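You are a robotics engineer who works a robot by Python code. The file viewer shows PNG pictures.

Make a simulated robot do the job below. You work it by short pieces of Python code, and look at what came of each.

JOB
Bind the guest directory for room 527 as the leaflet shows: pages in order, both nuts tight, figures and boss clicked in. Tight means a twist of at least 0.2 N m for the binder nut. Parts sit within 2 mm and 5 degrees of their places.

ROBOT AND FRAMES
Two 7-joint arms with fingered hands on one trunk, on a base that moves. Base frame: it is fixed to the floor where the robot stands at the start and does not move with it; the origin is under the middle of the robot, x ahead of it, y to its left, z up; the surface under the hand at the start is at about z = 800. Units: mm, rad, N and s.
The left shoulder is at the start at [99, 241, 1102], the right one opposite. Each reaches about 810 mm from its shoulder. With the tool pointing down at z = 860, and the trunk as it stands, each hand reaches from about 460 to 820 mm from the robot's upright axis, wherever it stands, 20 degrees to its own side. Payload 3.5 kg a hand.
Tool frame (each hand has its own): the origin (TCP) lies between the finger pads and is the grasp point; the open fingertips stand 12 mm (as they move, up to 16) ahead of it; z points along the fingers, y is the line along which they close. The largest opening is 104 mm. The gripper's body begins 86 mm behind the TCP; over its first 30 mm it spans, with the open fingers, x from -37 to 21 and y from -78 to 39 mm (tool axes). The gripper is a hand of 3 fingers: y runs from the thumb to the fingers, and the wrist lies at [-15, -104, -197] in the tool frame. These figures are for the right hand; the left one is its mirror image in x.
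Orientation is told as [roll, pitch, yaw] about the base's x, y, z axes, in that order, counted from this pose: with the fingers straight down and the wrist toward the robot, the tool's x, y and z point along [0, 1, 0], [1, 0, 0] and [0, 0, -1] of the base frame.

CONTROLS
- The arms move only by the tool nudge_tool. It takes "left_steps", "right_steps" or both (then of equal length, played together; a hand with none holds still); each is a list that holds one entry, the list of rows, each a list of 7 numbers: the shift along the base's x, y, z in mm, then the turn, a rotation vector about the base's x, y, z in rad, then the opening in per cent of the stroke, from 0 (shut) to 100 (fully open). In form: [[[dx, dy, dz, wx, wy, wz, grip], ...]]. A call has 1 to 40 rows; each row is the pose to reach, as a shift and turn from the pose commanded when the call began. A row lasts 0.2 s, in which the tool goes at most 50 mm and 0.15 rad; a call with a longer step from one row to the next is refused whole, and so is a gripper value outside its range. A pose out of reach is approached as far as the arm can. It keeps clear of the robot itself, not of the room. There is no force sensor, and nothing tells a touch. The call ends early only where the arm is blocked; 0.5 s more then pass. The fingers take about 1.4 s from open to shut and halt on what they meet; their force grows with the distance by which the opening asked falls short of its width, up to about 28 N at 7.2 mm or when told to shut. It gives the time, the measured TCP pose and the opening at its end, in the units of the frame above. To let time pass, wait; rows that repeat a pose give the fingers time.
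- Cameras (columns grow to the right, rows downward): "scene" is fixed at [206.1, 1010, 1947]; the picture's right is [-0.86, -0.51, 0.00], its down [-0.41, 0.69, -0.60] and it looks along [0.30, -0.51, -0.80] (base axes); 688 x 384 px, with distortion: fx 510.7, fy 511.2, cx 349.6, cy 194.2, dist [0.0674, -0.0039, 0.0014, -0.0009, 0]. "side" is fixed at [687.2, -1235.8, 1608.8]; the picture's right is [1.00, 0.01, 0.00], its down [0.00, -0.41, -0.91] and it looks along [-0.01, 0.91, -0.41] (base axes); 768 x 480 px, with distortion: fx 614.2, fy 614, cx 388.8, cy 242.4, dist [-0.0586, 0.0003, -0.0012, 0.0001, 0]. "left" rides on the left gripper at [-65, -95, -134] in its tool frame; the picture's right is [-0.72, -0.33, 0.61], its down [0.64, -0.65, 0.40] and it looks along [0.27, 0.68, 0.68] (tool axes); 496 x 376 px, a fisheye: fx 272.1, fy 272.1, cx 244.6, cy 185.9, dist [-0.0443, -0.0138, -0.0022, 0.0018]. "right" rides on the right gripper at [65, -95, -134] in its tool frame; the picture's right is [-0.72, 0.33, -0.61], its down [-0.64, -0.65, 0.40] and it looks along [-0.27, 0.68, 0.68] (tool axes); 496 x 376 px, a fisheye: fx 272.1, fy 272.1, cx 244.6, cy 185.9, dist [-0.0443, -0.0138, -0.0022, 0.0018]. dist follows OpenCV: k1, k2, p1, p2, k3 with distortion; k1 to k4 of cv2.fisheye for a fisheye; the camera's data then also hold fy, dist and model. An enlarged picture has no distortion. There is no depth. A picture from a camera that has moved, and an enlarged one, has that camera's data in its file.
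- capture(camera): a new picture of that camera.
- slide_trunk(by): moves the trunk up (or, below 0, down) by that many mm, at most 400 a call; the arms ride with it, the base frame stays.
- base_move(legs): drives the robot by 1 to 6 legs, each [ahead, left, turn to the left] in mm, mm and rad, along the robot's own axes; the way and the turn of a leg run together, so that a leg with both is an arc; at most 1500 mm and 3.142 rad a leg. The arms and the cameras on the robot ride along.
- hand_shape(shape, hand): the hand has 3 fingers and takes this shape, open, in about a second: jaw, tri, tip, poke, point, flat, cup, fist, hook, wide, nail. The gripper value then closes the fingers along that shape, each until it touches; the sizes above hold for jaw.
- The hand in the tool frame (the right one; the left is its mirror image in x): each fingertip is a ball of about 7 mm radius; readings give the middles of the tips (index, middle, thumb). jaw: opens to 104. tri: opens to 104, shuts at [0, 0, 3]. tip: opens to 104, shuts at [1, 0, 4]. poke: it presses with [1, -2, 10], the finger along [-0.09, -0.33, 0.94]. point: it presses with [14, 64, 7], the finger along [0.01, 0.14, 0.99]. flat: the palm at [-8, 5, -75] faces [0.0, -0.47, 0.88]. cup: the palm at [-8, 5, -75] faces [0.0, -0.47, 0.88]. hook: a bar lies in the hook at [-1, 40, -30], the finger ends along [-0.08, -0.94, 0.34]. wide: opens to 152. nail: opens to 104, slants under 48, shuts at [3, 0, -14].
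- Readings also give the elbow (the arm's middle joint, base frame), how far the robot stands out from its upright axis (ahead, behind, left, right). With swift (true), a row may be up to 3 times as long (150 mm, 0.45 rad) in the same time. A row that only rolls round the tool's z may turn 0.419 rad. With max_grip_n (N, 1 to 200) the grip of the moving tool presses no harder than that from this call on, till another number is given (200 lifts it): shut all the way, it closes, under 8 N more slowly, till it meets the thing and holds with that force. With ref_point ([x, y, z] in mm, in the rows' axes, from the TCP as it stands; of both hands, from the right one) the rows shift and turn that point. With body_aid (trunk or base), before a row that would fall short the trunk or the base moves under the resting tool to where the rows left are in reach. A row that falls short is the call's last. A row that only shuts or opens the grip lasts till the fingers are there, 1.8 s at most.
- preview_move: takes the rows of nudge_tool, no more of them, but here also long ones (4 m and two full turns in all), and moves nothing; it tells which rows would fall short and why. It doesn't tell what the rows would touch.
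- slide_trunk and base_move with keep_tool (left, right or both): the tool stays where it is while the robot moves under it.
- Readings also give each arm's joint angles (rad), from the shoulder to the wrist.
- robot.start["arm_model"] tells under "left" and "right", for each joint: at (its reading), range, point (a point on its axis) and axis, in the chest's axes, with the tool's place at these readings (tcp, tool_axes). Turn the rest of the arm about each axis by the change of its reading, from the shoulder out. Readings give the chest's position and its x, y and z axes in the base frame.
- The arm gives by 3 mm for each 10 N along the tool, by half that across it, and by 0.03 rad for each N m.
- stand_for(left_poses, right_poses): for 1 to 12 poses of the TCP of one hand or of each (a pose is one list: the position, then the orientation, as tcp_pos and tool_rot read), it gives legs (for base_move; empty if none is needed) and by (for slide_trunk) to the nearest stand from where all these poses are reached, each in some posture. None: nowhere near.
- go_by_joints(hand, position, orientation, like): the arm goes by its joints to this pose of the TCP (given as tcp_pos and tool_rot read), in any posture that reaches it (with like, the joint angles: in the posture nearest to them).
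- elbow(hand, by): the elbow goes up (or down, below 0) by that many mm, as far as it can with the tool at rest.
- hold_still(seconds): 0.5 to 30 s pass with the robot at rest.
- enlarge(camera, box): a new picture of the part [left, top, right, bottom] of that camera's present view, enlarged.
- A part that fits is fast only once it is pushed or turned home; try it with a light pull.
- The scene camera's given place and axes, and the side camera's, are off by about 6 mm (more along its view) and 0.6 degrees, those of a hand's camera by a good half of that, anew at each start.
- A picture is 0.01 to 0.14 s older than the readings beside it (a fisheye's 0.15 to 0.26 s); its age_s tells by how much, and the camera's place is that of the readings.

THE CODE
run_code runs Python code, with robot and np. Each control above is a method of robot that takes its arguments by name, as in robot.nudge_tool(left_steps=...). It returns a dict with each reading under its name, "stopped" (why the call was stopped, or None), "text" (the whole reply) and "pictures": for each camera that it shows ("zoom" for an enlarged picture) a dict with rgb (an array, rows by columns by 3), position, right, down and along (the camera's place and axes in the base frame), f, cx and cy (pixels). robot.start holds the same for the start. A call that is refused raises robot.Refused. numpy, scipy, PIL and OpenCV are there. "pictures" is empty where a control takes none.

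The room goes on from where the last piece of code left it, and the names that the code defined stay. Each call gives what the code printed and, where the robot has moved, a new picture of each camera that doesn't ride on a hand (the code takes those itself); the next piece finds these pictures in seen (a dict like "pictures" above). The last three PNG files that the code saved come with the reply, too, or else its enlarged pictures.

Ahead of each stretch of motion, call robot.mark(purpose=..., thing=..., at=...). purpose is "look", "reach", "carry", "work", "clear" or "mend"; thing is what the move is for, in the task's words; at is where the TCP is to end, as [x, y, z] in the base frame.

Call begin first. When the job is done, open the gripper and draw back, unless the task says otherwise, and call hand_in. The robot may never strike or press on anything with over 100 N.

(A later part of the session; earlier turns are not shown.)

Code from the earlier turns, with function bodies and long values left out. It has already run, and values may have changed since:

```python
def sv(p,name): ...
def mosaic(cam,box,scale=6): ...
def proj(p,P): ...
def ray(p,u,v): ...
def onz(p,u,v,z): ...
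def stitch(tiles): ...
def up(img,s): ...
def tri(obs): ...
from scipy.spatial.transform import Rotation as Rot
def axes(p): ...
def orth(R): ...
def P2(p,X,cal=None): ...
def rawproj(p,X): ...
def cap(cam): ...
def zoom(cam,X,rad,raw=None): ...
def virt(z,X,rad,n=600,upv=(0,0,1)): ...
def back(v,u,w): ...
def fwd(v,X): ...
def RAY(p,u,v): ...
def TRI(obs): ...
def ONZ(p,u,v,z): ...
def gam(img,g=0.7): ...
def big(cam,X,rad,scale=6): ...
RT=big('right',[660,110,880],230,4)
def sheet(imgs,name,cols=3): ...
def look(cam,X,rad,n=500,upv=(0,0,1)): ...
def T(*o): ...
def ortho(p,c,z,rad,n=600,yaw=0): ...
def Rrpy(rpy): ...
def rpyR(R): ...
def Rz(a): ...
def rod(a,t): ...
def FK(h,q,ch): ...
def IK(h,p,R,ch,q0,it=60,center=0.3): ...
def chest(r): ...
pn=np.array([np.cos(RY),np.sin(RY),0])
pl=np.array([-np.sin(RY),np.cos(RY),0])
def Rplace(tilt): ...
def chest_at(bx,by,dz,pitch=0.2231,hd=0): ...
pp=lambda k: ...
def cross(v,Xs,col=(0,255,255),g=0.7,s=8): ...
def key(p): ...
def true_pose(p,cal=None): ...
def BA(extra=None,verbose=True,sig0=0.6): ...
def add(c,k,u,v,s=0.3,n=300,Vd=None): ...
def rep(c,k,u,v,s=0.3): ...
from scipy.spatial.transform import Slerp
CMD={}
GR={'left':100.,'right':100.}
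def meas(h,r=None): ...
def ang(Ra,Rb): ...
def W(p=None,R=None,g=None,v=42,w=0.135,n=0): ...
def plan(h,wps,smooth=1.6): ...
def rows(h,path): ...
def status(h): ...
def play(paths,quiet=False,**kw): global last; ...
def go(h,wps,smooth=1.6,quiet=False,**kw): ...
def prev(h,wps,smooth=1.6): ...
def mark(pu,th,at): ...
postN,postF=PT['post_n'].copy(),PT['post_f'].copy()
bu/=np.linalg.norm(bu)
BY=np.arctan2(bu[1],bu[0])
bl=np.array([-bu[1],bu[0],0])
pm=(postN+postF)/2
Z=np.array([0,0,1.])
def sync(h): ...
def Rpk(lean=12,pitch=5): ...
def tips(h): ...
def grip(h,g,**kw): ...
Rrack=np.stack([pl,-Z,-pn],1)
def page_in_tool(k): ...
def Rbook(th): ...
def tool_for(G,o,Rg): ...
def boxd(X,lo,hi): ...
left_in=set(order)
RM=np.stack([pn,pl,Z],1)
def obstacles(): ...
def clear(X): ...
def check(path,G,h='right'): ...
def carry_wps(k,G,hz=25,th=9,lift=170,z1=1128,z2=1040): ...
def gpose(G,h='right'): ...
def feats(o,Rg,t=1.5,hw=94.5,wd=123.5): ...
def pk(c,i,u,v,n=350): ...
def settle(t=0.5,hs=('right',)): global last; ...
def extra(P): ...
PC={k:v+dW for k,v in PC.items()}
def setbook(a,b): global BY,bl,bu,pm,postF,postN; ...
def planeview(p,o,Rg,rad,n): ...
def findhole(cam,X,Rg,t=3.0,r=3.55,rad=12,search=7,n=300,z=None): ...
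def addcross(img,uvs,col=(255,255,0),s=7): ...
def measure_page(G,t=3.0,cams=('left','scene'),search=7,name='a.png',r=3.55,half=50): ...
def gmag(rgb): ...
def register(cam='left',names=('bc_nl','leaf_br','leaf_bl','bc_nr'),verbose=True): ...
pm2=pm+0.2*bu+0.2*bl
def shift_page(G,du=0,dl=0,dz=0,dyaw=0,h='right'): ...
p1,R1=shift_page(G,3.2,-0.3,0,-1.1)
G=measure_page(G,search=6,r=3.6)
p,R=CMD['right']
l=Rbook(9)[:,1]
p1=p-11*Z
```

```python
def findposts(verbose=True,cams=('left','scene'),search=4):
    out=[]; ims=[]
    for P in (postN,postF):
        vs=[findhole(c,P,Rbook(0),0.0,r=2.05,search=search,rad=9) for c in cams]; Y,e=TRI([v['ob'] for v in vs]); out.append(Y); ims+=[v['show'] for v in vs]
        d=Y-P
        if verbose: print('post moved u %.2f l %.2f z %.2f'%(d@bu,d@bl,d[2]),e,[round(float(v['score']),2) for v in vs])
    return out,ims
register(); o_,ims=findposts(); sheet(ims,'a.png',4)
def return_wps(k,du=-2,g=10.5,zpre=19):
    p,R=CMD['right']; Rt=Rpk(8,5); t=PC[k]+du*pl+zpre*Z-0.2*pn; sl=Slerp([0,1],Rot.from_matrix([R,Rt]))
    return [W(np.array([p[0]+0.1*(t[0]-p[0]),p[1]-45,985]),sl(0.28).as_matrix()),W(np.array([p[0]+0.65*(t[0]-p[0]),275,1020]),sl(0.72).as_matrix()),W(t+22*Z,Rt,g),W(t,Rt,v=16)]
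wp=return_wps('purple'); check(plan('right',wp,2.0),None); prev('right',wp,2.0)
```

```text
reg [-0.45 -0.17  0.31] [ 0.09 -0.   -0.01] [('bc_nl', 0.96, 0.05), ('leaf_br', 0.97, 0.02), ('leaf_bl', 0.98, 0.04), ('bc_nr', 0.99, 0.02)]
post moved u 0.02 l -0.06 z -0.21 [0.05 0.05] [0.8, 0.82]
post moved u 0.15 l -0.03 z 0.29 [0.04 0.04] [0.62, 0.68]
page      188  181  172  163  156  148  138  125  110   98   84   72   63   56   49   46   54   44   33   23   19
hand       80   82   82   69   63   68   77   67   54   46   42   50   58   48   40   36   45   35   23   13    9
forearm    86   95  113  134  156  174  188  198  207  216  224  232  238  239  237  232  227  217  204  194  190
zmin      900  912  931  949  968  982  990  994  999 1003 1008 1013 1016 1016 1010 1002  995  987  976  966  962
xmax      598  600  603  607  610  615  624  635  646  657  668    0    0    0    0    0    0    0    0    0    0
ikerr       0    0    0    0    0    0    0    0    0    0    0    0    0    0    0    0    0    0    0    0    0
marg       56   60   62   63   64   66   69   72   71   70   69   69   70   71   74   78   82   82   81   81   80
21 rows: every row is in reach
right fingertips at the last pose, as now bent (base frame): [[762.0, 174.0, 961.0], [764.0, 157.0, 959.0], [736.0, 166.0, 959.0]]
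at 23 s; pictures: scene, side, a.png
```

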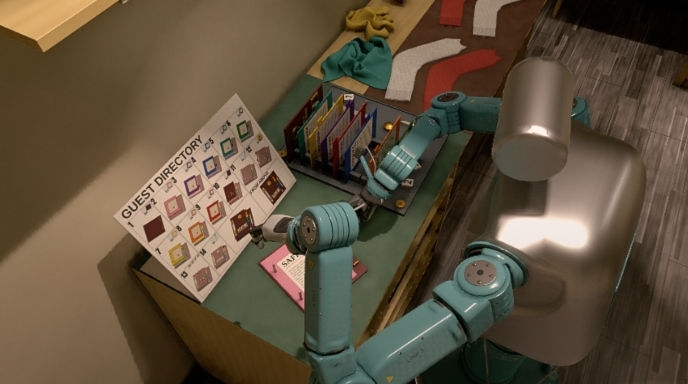

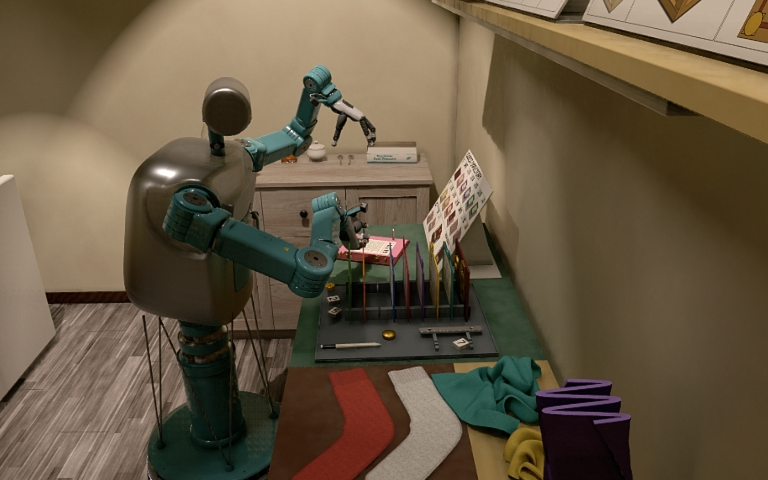

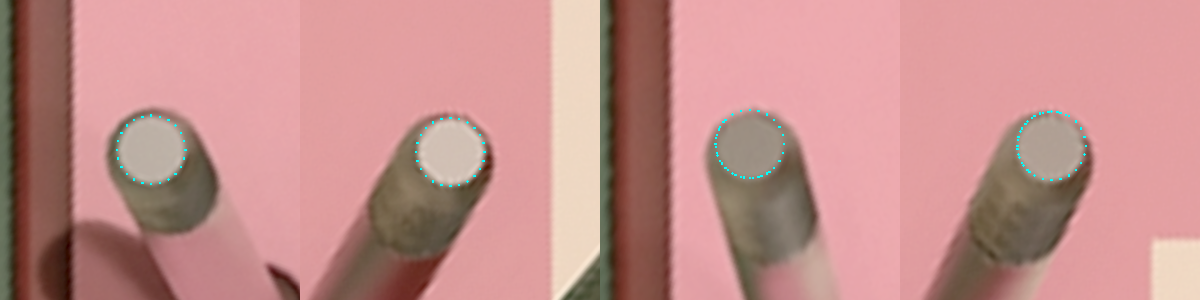

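```python
def approach(k,wp):
    mark('reach',k+(' page' if k!='cover' else ' (front)'),wp[-1]['p']); go('right',wp,2.0,quiet=True); settle(); viewpick(k)
def viewpick(k):
    print('tips rel page (n,l,z)',(tips('right')-PC[k])@RM); t=meas('right')[0]
    M=[PC[k]+a*pl for a in (-60,0,60)]+list(tips('right'))
    sheet([cross(look('side',t,55,700),M,g=0.55),cross(look('right',t,55,700),M)],'a.png',2)
wp=return_wps('purple',g=8.8); approach('purple',wp)
```

```text
right t=28.2 tcp [749.2 166.5 962.7] err [-1.11 -0.7   1.15] rot err mrad [-3.74  2.05 -1.43] w 10.7 
   q [ 1.87  0.64 -1.52  1.72 -2.08  1.18 -1.99] elbow [475.6, -111.0, 1122.1] tips [[5.8, 10.4, 3.8], [-11.4, 11.7, 3.8], [-0.1, -12.0, 3.3]] stopped None
tips rel page (n,l,z) [[  9.27   3.62  18.07]
 [ 10.75 -13.42  15.85]
 [-13.03  -2.27  15.86]]
at 28 s; pictures: scene, side, a.png
```

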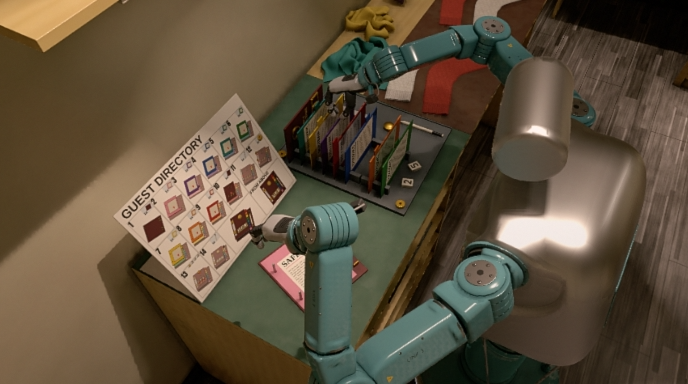

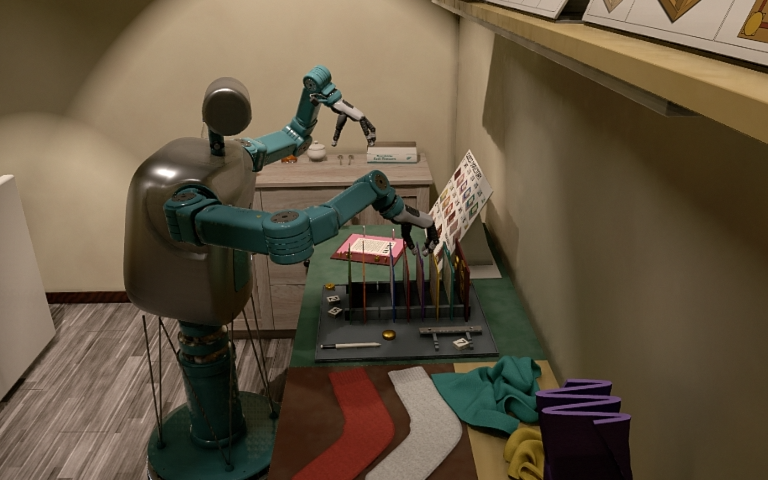

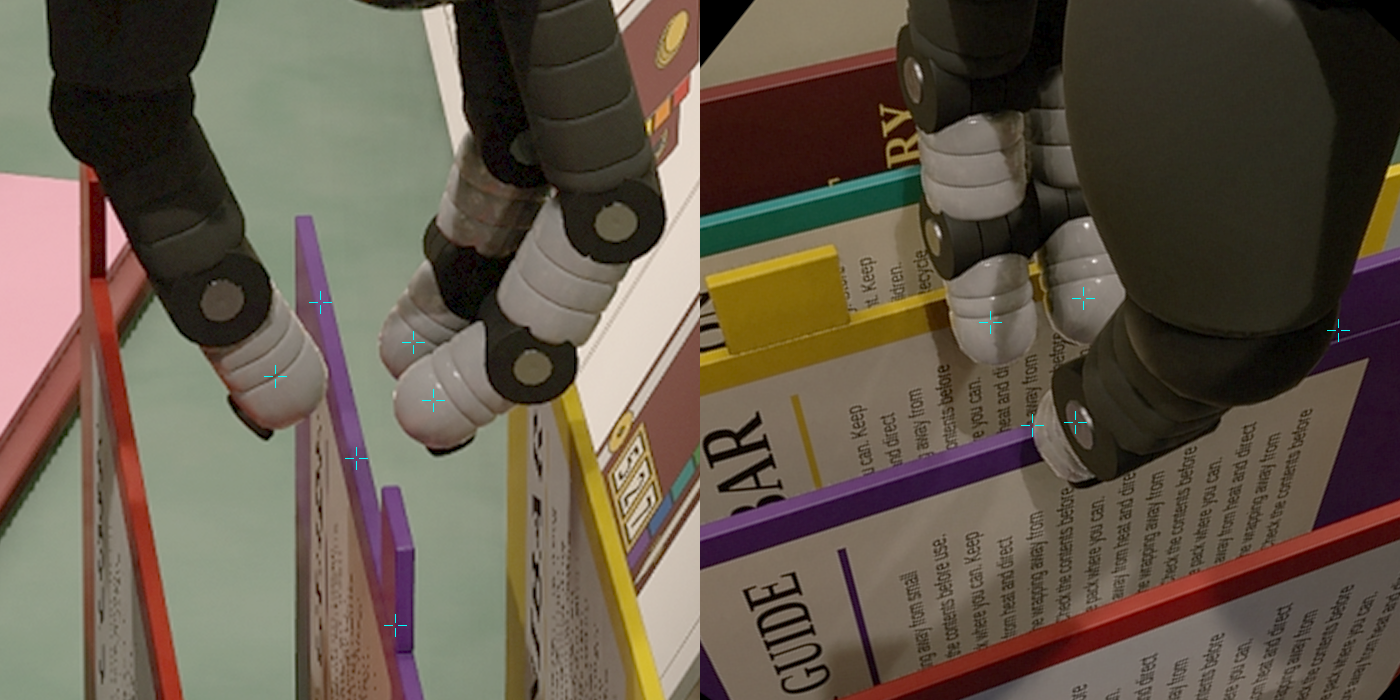

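```python
def page_in_tool(k):
    p,R=meas('right'); o=PC[k]-(124 if k!='cover' else 128)*Z
    return R.T@(o-p),R.T@Rrack
def droop(G,deg):
    piv=np.array([0,0.3,3.7]); Q=Rot.from_rotvec(-G[1][:,0]*np.radians(deg)).as_matrix(); return piv+Q@(G[0]-piv),Q@G[1]
def take(k,du=-2,dn=-0.8,depth=5,F=16):
    sync('right'); t=PC[k]+du*pl-depth*Z+dn*pn; mark('reach',k+' page',t)
    go('right',[W(t,Rpk(8,5),v=10)],1.0,quiet=True); grip('right',0,max_grip_n=F); left_in.discard(k)
    print('tips rel page (n,l,z)',(tips('right')-PC[k])@RM); sync('right')
    return page_in_tool(k)
G0=take('purple'); G=droop(G0,3.5); print(G0,G)
wp=carry_wps('purple',G,hz=25,th=8.5); check(plan('right',wp,2.0),G0)
```

```text
right t=30.5 tcp [750.5 167.5 937.1] err [ 0.79  0.34 -0.45] rot err mrad [-2.69  1.11 -0.35] w 0.8 
   q [ 1.84  0.64 -1.57  1.72 -2.13  1.13 -1.96] elbow [473.0, -109.6, 1114.5] tips [[6.0, 5.9, 4.2], [-11.4, 6.3, 2.8], [-0.9, -7.1, 2.4]] stopped None
tips rel page (n,l,z) [[  6.17   4.81  -8.27]
 [  6.65 -12.62  -9.22]
 [ -6.85  -2.27  -8.55]]
(array([-14.44, -10.19, 117.24]), array([[ 0.99, -0.14,  0.01],
       [-0.  , -0.09, -1.  ],
       [ 0.14,  0.99, -0.09]])) (array([-14.5 ,  -3.18, 117.66]), array([[ 0.99, -0.14,  0.  ],
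       [-0.  , -0.02, -1.  ],
       [ 0.14,  0.99, -0.02]]))
page        0    0   24   34   32   28   26   33   36   31   50   76   96  112  123  137  155  171  185  187  187  189  192  193
hand        7   23   47   76  114  141  147  149  156  162  157  142  131  126  127  131  132  117  105  106  119  107  106  107
forearm   172  188  220  256  286  303  309  312  315  314  308  300  290  278  266  253  239  219  195  170  144  119  102   95
zmin      812  829  861  904  946  970  975  975  978  977  971  963  958  954  952  952  950  943  931  918  905  893  884  880
xmax        0    0    0    0    0    0  726  720  710  705  705  707  708  709  709  707  706  704  705  712  718  723  727  728
ikerr       0    0    0    0    0    0    0    0    0    0    0    0    0    0    0    0    0    0    0    0    0    0    0    0
marg       75   78   82   77   71   65   60   56   53   52   54   57   60   65   64   62   59   58   56   55   52   50   48   47
at 30 s; pictures: scene, side
```

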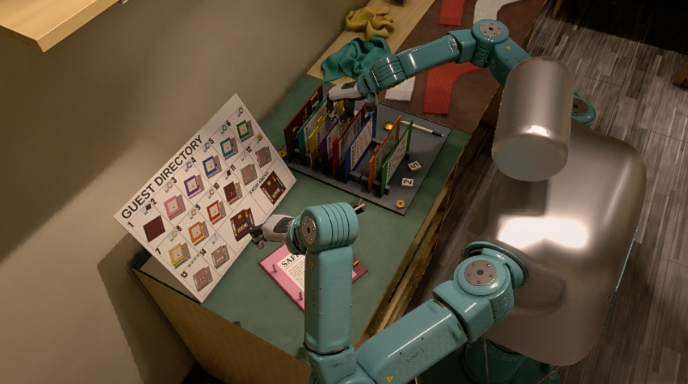

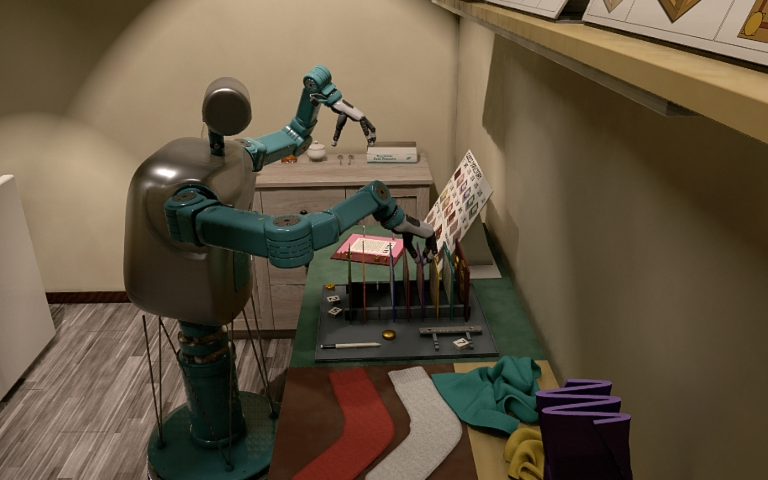

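```python
def carry(k,wp,G,t=3.0,search=7):
    mark('carry',k+' page',wp[-1]['p']); go('right',wp,2.0,quiet=True); settle(); register()
    return measure_page(G,t=t,search=search,r=3.6)
G=carry('purple',wp,G); print(G)
```

```text
right t=36.2 tcp [596.9 482.4 893.6] err [-1.6  -3.1   2.16] rot err mrad [-1.01 -1.63 -0.01] w 0.1 
   q [ 1.48  0.08 -1.5   1.76 -2.28  1.03  0.58] elbow [506.1, 50.3, 1007.7] tips [[6.2, 5.9, 3.5], [-12.7, 6.1, 4.1], [0.0, -7.0, 3.4]] stopped None
reg [-0.09 -0.23  0.16] [-0.    0.05 -0.02] [('bc_nl', 0.96, 0.02), ('leaf_br', 0.97, 0.03), ('leaf_bl', 0.99, 0.03), ('bc_nr', 0.99, 0.03)]
holes dist 100.15 res/score [0.02 0.02 0.74 0.76 0.   0.   0.68 0.74] 
 off u 0.12 l -2.62 z 20.52 | yaw -0.65 roll -1.51 tilt 11.34  grip l -116.9 u -1.3
(array([-14.01,   3.16, 119.68]), array([[ 0.99, -0.13,  0.03],
       [ 0.03,  0.02, -1.  ],
       [ 0.13,  0.99,  0.03]]))
at 36 s; pictures: scene, side, a.png
```

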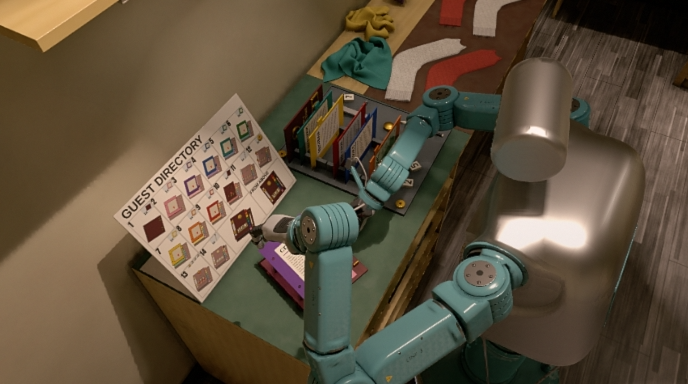

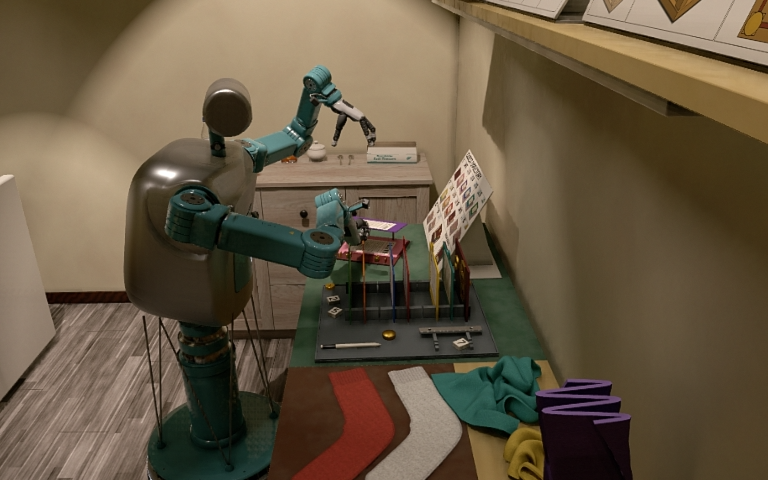

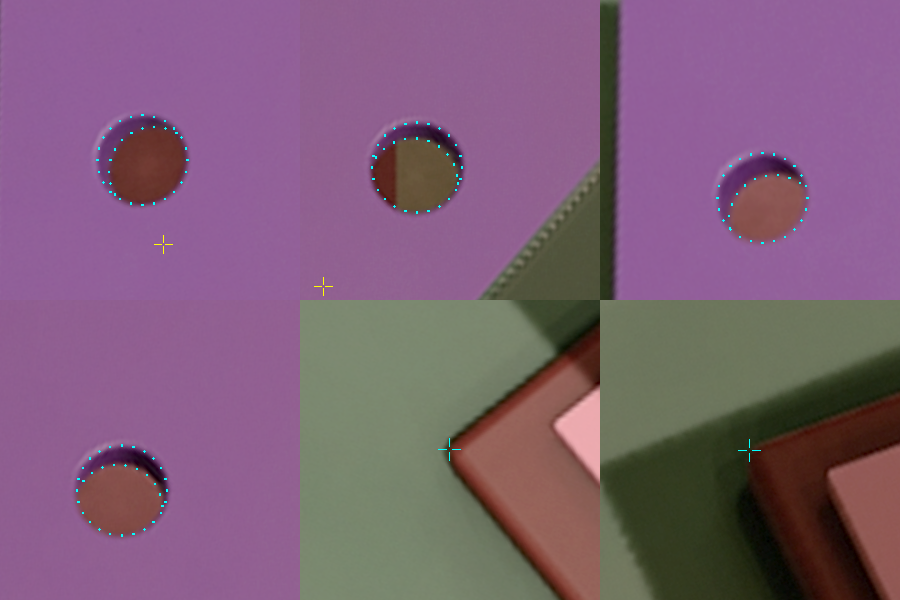

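```python
def hover(k,G,hz=4.2,th=8.7,t=3.0):
    sync('right'); ph,Rh=tool_for(G,pm+hz*Z,Rbook(th)); mark('carry',k+' page',ph)
    go('right',[W(ph+5*Z,Rh,v=12,w=0.05),W(ph,Rh,v=6)],1.2,quiet=True); settle(); register(verbose=False)
    return measure_page(G,t=t,search=4,r=3.6)
G=hover('purple',G); print(G)
```

```text
right t=37.8 tcp [598.7 487.1 870.8] err [ 0.78  3.31 -0.96] rot err mrad [-3.78 -0.34 -1.36] w 0.1 
   q [ 1.42  0.09 -1.53  1.75 -2.39  0.96  0.58] elbow [497.9, 46.3, 989.1] tips [[6.2, 5.9, 3.5], [-12.7, 6.1, 4.1], [0.0, -7.0, 3.4]] stopped None
holes dist 100.11 res/score [0.06 0.06 0.78 0.77 0.05 0.05 0.7  0.75] 
 off u -0.19 l 0.96 z 3.04 | yaw -0.09 roll 0.11 tilt 8.98  grip l -114.5 u -1.1
(array([-13.92,   3.25, 117.3 ]), array([[ 0.99, -0.13,  0.03],
       [ 0.03,  0.03, -1.  ],
       [ 0.13,  0.99,  0.03]]))
at 38 s; pictures: scene, side, a.png
```

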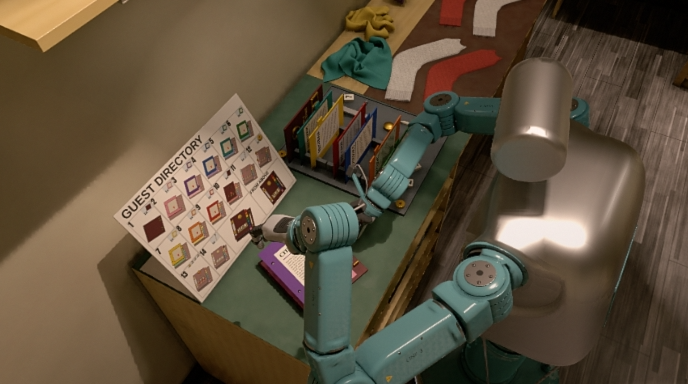

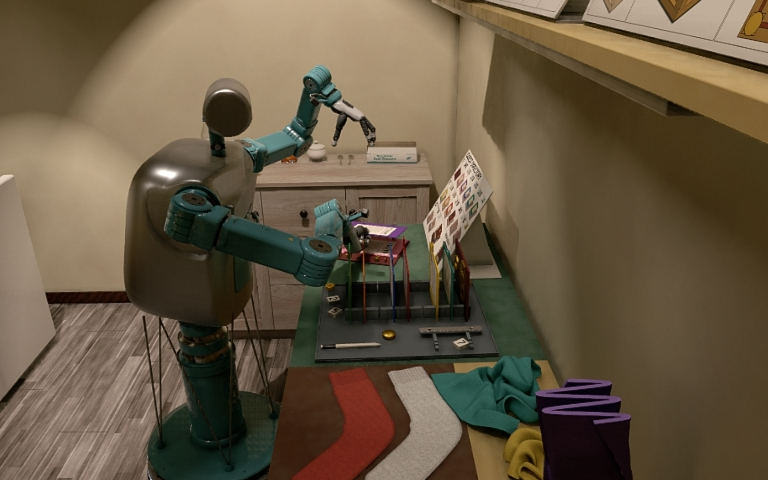

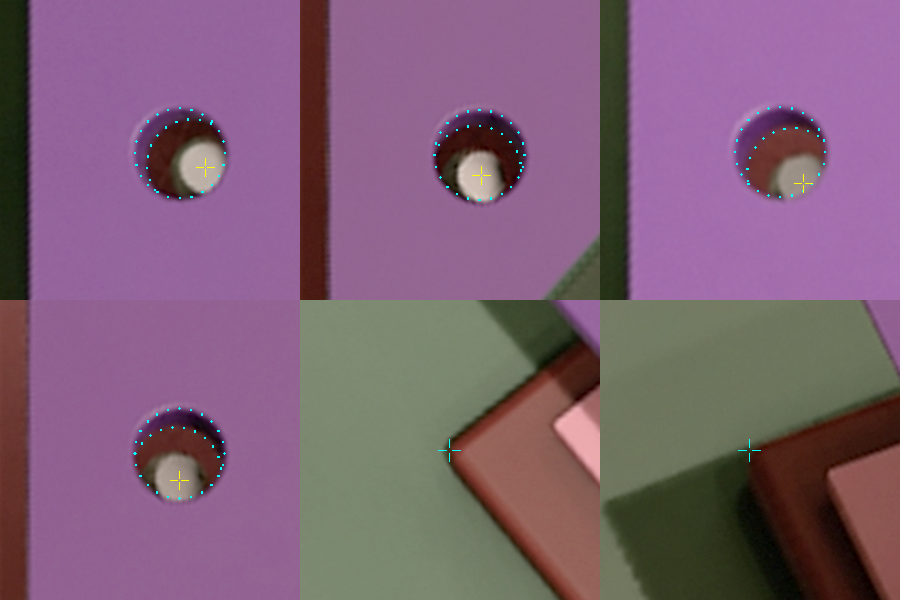

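```python
def offs(G):
    o,Rg=gpose(G); d=o-pm; return d@bu,d@bl,d[2],np.degrees(np.arctan2(Rg[1,0],Rg[0,0])-BY)
def thread(k,G,zend=-7,t=3.0,gain=0.85):
    u,l,z,y=offs(G); p1,R1=shift_page(G,-u*gain,-l*gain,min(0,2.4+t/2-1.5-z),-y*gain); p2=p1+(zend-min(z,2.4+t/2-1.5))*Z
    mark('carry',k+' page',p2)
    go('right',[W(p1,R1,n=1.3),W(p2,R1,v=3.5)],1.0,quiet=True); settle(); register(verbose=False)
    return measure_page(G,t=t,search=5,r=3.6)
G3=thread('purple',G)
```

```text
right t=39.7 tcp [598.8 486.1 859.4] err [ 0.81  3.18 -2.32] rot err mrad [-2.76 -0.12 -2.71] w 0.1 
   q [ 1.4   0.09 -1.54  1.74 -2.41  0.94  0.58] elbow [495.3, 47.4, 981.4] tips [[6.2, 5.9, 3.5], [-12.7, 6.1, 4.1], [0.0, -7.0, 3.4]] stopped None
holes dist 100.12 res/score [0.16 0.16 0.64 0.56 0.06 0.06 0.54 0.58] 
 off u 0.31 l 0.53 z -8.25 | yaw -0.02 roll 0.04 tilt 8.89  grip l -115.0 u -1.4
at 40 s; pictures: scene, side, a.png
```

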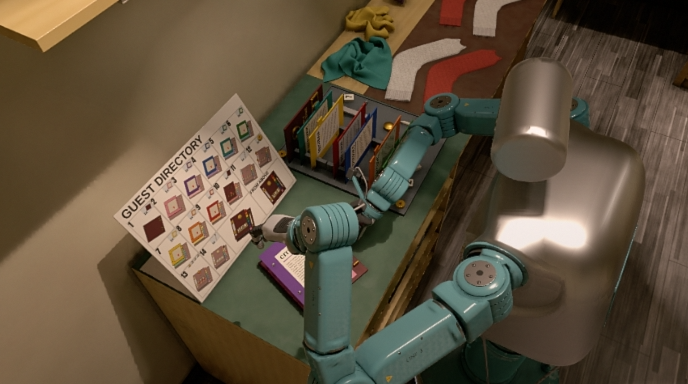

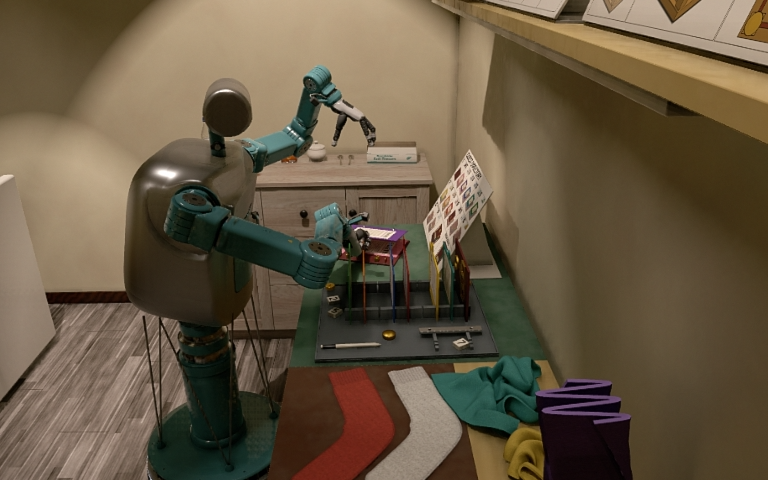

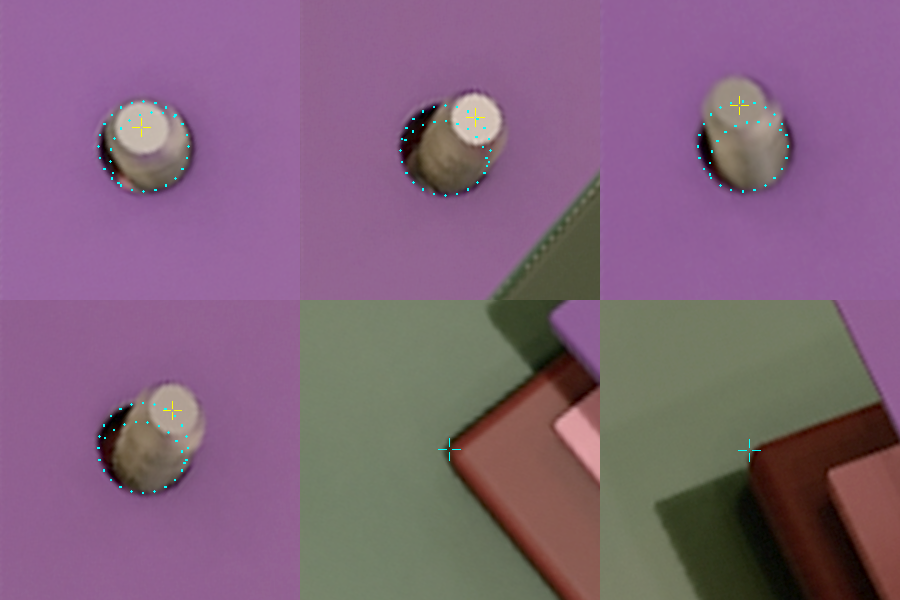

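```python
def release_next(k,knext,down,out=28,du=-2,zpre=19):
    p,R=CMD['right']; l=Rbook(9)[:,1]; p1=p-down*Z
    wps=[W(p1,v=5)] if down>0 else []
    wps+=[W(p1+2.5*Z,g=8.8,n=1.5),W(n=0.6),W(p1+2.5*Z-out*l,v=12),W(p1+35*Z-(out+10)*l,v=28)]
    mark('clear',k+' page',wps[-1]['p'])
    pa=plan('right',wps,1.0); sv_=CMD['right'],GR['right']; CMD['right']=pa[-1][:2]; GR['right']=8.8
    wp=return_wps(knext,du=du,g=8.8,zpre=zpre); pb=plan('right',wp,2.0); CMD['right'],GR['right']=sv_
    play({'right':pa},quiet=True)
    mark('reach',knext+' page',wp[-1]['p']); play({'right':pb},quiet=True); settle(); viewpick(knext); register(verbose=False)
    o_,ims=findposts()
    sheet([gam(look('left',pm-70*bl-40*Z,130,700)['rgb']),gam(look('side',pm-70*bl-40*Z,130,700)['rgb'])],'b.png',2); return o_
o_=release_next('purple','blue',8)
```

```text
right t=46.9 tcp [679.4 165.9 960. ] err [ 0.97  2.88 -1.55] rot err mrad [-1.69  1.17  1.74] w 10.7 
   q [ 2.04  0.75 -1.72  2.03 -2.09  1.17 -1.74] elbow [449.9, -141.6, 1155.1] tips [[5.7, 10.7, 4.0], [-10.7, 11.7, 3.6], [-0.3, -13.1, 2.9]] stopped None
tips rel page (n,l,z) [[ 11.85   7.04  15.2 ]
 [ 13.04  -9.26  13.44]
 [-11.87   0.9   13.42]]
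post moved u -0.02 l -0.05 z -0.11 [0.04 0.04] [0.8, 0.84]
post moved u 0.07 l -0.01 z 0.10 [0.06 0.06] [0.55, 0.71]
at 47 s; pictures: scene, side, a.png, b.png
```

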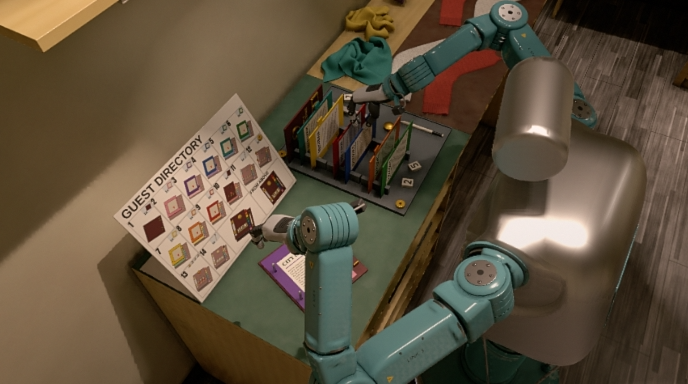

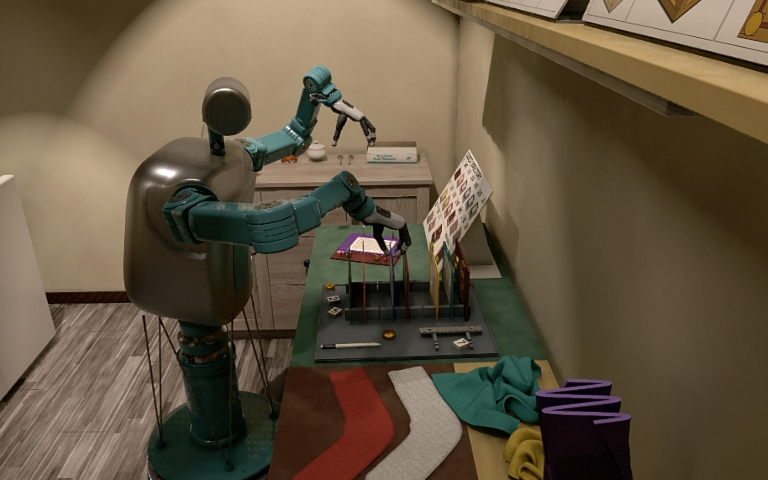

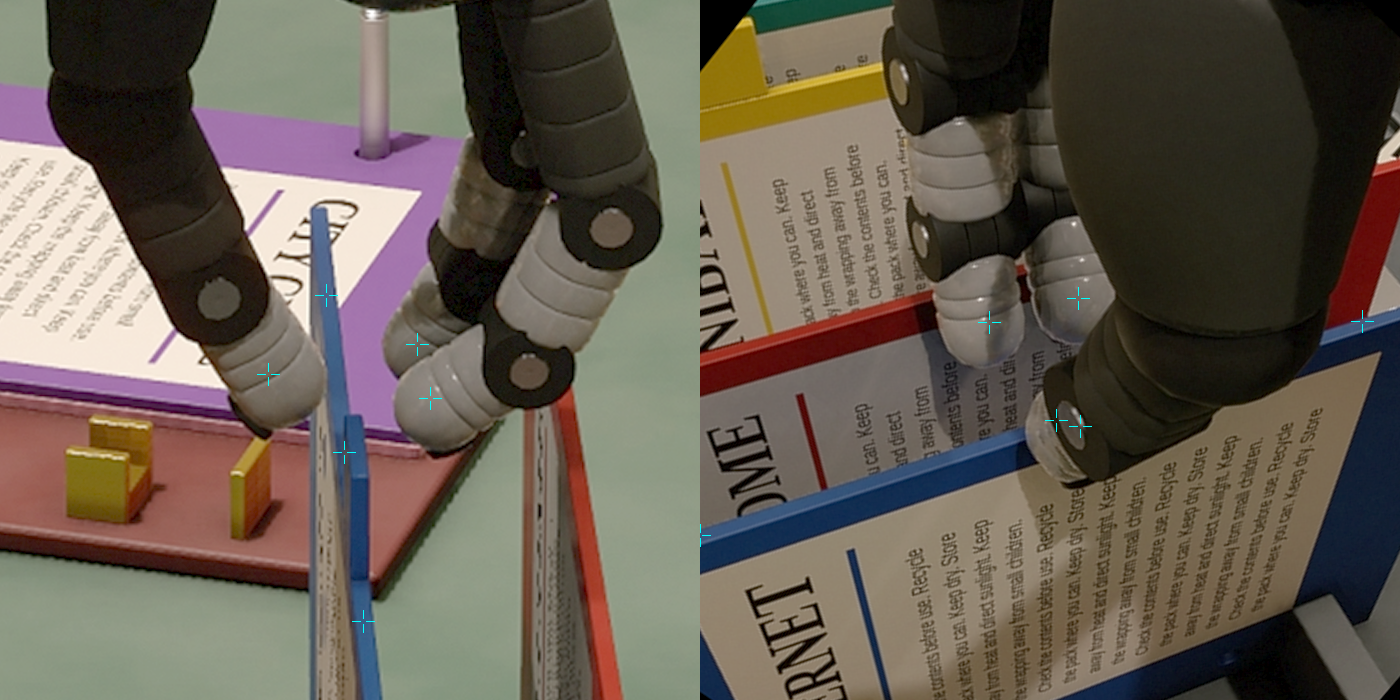

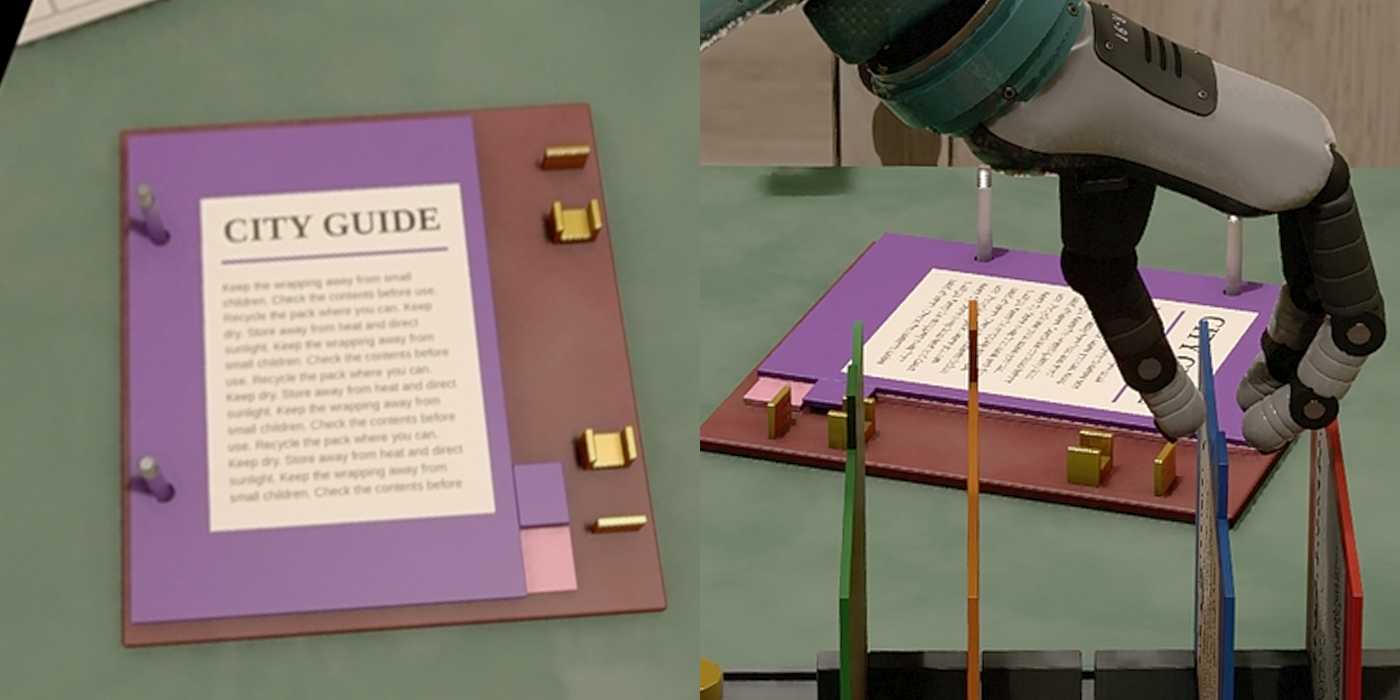

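```python
G0=take('blue',dn=-1.5,depth=5.5); G=droop(G0,6.5)
wp=carry_wps('blue',G,hz=14,th=8.7); pa=plan('right',wp,2.0); check(pa,G0)
G=carry('blue',wp,G); print(G)
```

```text
right t=49.1 tcp [677.2 164.  936.6] err [ 0.06  1.06 -0.45] rot err mrad [-2.75  2.11  1.65] w 0.8 
   q [ 1.99  0.76 -1.74  2.05 -2.16  1.15 -1.7 ] elbow [447.3, -141.6, 1142.5] tips [[6.8, 5.8, 3.3], [-11.0, 5.9, 2.7], [0.2, -6.9, 1.9]] stopped None
tips rel page (n,l,z) [[  4.59   6.25  -7.79]
 [  4.88 -11.46  -9.61]
 [ -8.09  -0.5   -8.38]]
page        0    0   20   34   35   40   53   37   18   27   41   65   87  104  116  127  143  160  175  186  185  187  189  192  193
hand       32   35   50   83  123  147  153  156  160  167  167  153  142  135  133  129  130  123  110  102  108  105   97   99  102
forearm   171  186  216  255  297  322  330  332  333  331  325  315  303  290  277  264  250  233  211  184  157  130  104   88   83
zmin      812  827  857  898  940  967  974  975  977  978  974  966  960  956  954  953  953  951  941  928  914  901  888  879  876
xmax        0    0    0    0    0    0    0  671  671  671  675  680  685  689  692  695  697  698  698  701  709  716  723  727  729
ikerr       0    0    0    0    0    0    0    0    0    0    0    0    0    0    0    0    0    0    0    0    0    0    0    0    0
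marg       46   47   49   53   60   63   59   56   55   54   56   59   63   67   69   67   64   62   60   59   57   55   52   51   50
right t=55.0 tcp [598.7 485.6 882.2] err [-0.73 -0.38  0.25] rot err mrad [-6.17  5.25 -7.34] w 0.7 
   q [ 1.59  0.09 -1.67  1.75 -2.31  0.85  0.75] elbow [512.4, 52.1, 1039.4] tips [[6.6, 4.3, 3.4], [-9.5, 5.4, 4.5], [1.7, -6.8, 1.3]] stopped None
reg [-0.08 -0.27  0.21] [ 0.08 -0.01 -0.04] [('bc_nl', 0.96, 0.06), ('leaf_br', 0.97, 0.03), ('leaf_bl', 0.98, 0.04), ('bc_nr', 0.99, 0.01)]
holes dist 100.17 res/score [0.02 0.02 0.82 0.8  0.02 0.02 0.73 0.75] 
 off u 4.74 l 0.12 z 15.69 | yaw -1.29 roll 0.32 tilt 8.31  grip l -115.0 u -3.1
(array([-10.79,   1.92, 118.21]), array([[ 0.99, -0.12, -0.01],
       [-0.  ,  0.01, -1.  ],
       [ 0.12,  0.99,  0.01]]))
at 55 s; pictures: scene, side, a.png
```

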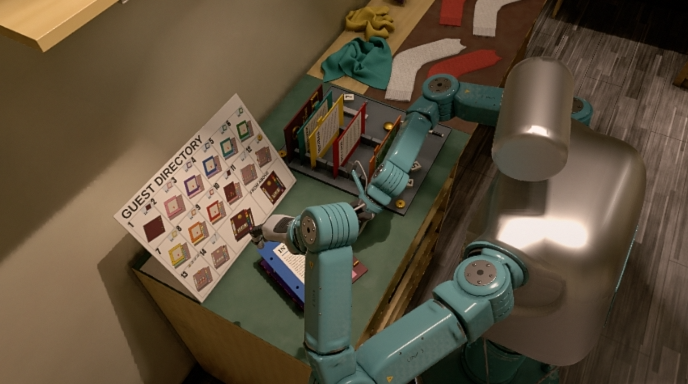

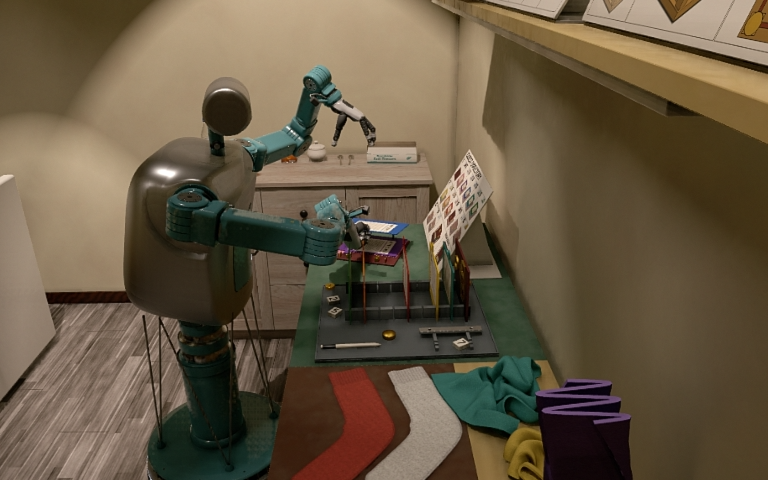

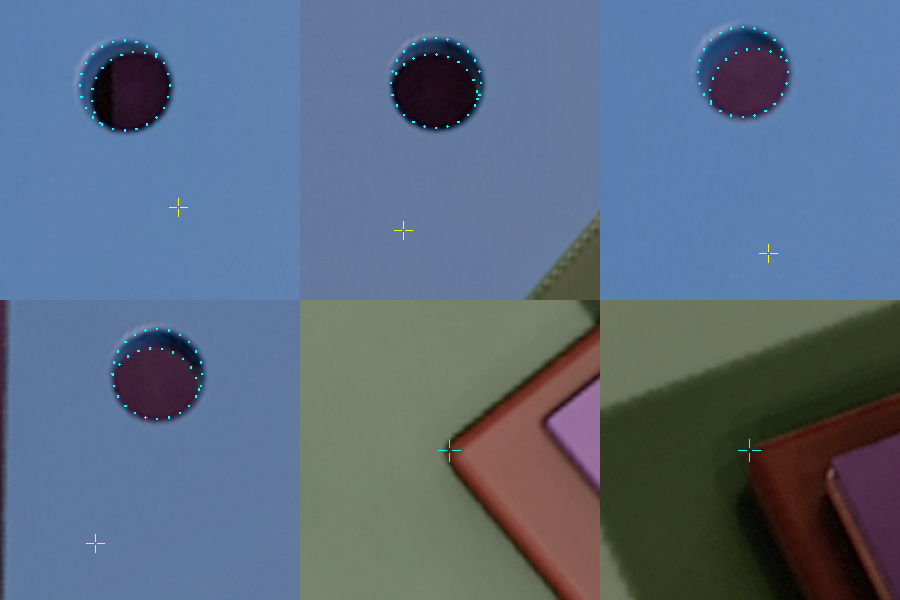

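```python
def hover_thread(k,G,t=3.0,th=8.7,hz=4.2,zend=-7):
    G=hover(k,G,hz=hz,th=th,t=t); u,l,z,y=offs(G)
    if np.hypot(u,l)<1.8 and abs(y)<0.8: return G,thread(k,G,zend,t)
    print('not threaded yet'); return G,None
G,G3=hover_thread('blue',G)
```

```text
right t=56.3 tcp [597.7 484.6 872.4] err [ 0.96 -1.45  0.87] rot err mrad [ 2.24 -6.12  2.51] w 0.7 
   q [ 1.58  0.09 -1.69  1.74 -2.31  0.81  0.71] elbow [510.6, 46.0, 1033.2] tips [[6.6, 4.3, 3.4], [-9.5, 5.4, 4.5], [1.7, -6.8, 1.3]] stopped None
holes dist 100.14 res/score [0.05 0.05 0.81 0.8  0.04 0.04 0.73 0.75] 
 off u 0.24 l -1.15 z 4.89 | yaw 0.23 roll 0.38 tilt 8.81  grip l -115.0 u -2.4
right t=58.2 tcp [596.8 486.5 860.4] err [ 0.35 -0.67  0.76] rot err mrad [ 4.79 -1.21  3.47] w 0.7 
   q [ 1.56  0.08 -1.71  1.73 -2.33  0.8   0.73] elbow [509.4, 50.9, 1028.7] tips [[6.6, 4.3, 3.4], [-10.2, 6.5, 3.3], [1.7, -6.8, 1.3]] stopped None
holes dist 99.77 res/score [0.27 0.27 0.64 0.58 0.08 0.08 0.54 0.6 ] 
 off u -0.53 l 0.49 z -6.91 | yaw -0.05 roll 0.24 tilt 8.70  grip l -115.0 u -2.5
at 58 s; pictures: scene, side, a.png
```

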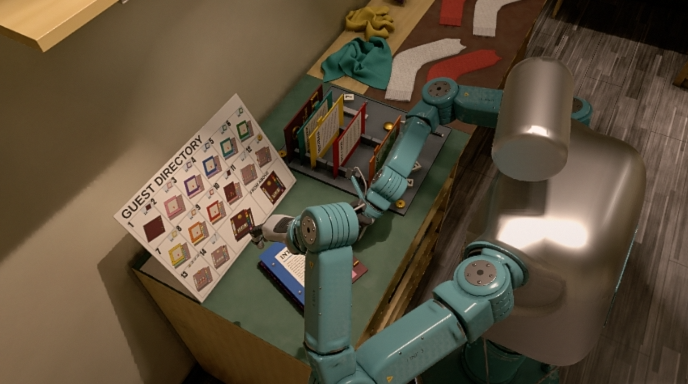

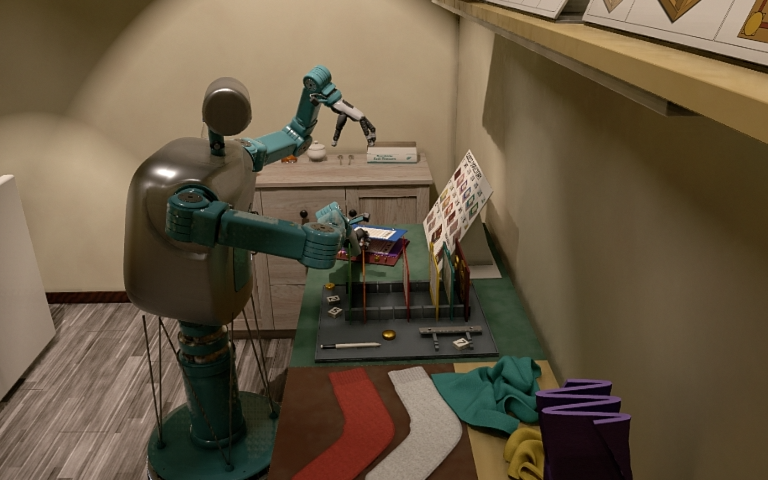

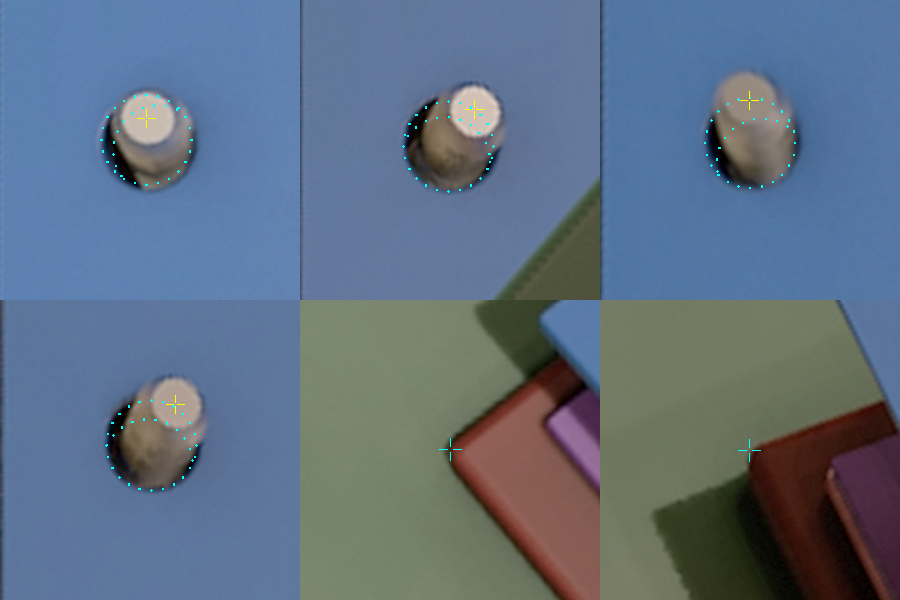

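```python
o_=release_next('blue','teal',8,du=-7,zpre=35)
Rcov=np.stack([Z,pl,-pn],1)
v=planeview(zoom('right',PC['cover']-15*Z-20*pl,90),PC['cover']-2*pn,Rcov,80,800); v2=planeview(RT,PC['cover']-2*pn,Rcov,80,800); sheet([gam(v['rgb']),gam(v2['rgb'])],'c.png',2)
```

```text
right t=65.4 tcp [824.1 167.4 977.5] err [ 1.62  1.01 -0.05] rot err mrad [-3.8   3.05 -0.43] w 10.0 
   q [ 2.06  0.46 -1.81  1.29 -1.79  0.93 -2.19] elbow [494.9, -61.6, 1165.3] tips [[6.1, 11.4, 3.5], [-10.8, 10.3, 3.9], [0.5, -12.9, 2.7]] stopped None
tips rel page (n,l,z) [[ 13.06   0.43  33.28]
 [ 12.18 -16.26  30.5 ]
 [-11.16  -5.22  31.27]]
post moved u 0.01 l -0.05 z -0.11 [0.04 0.04] [0.8, 0.83]
post moved u 0.10 l -0.01 z 0.15 [0.08 0.08] [0.59, 0.71]
at 65 s; pictures: scene, side, a.png, b.png, c.png
```

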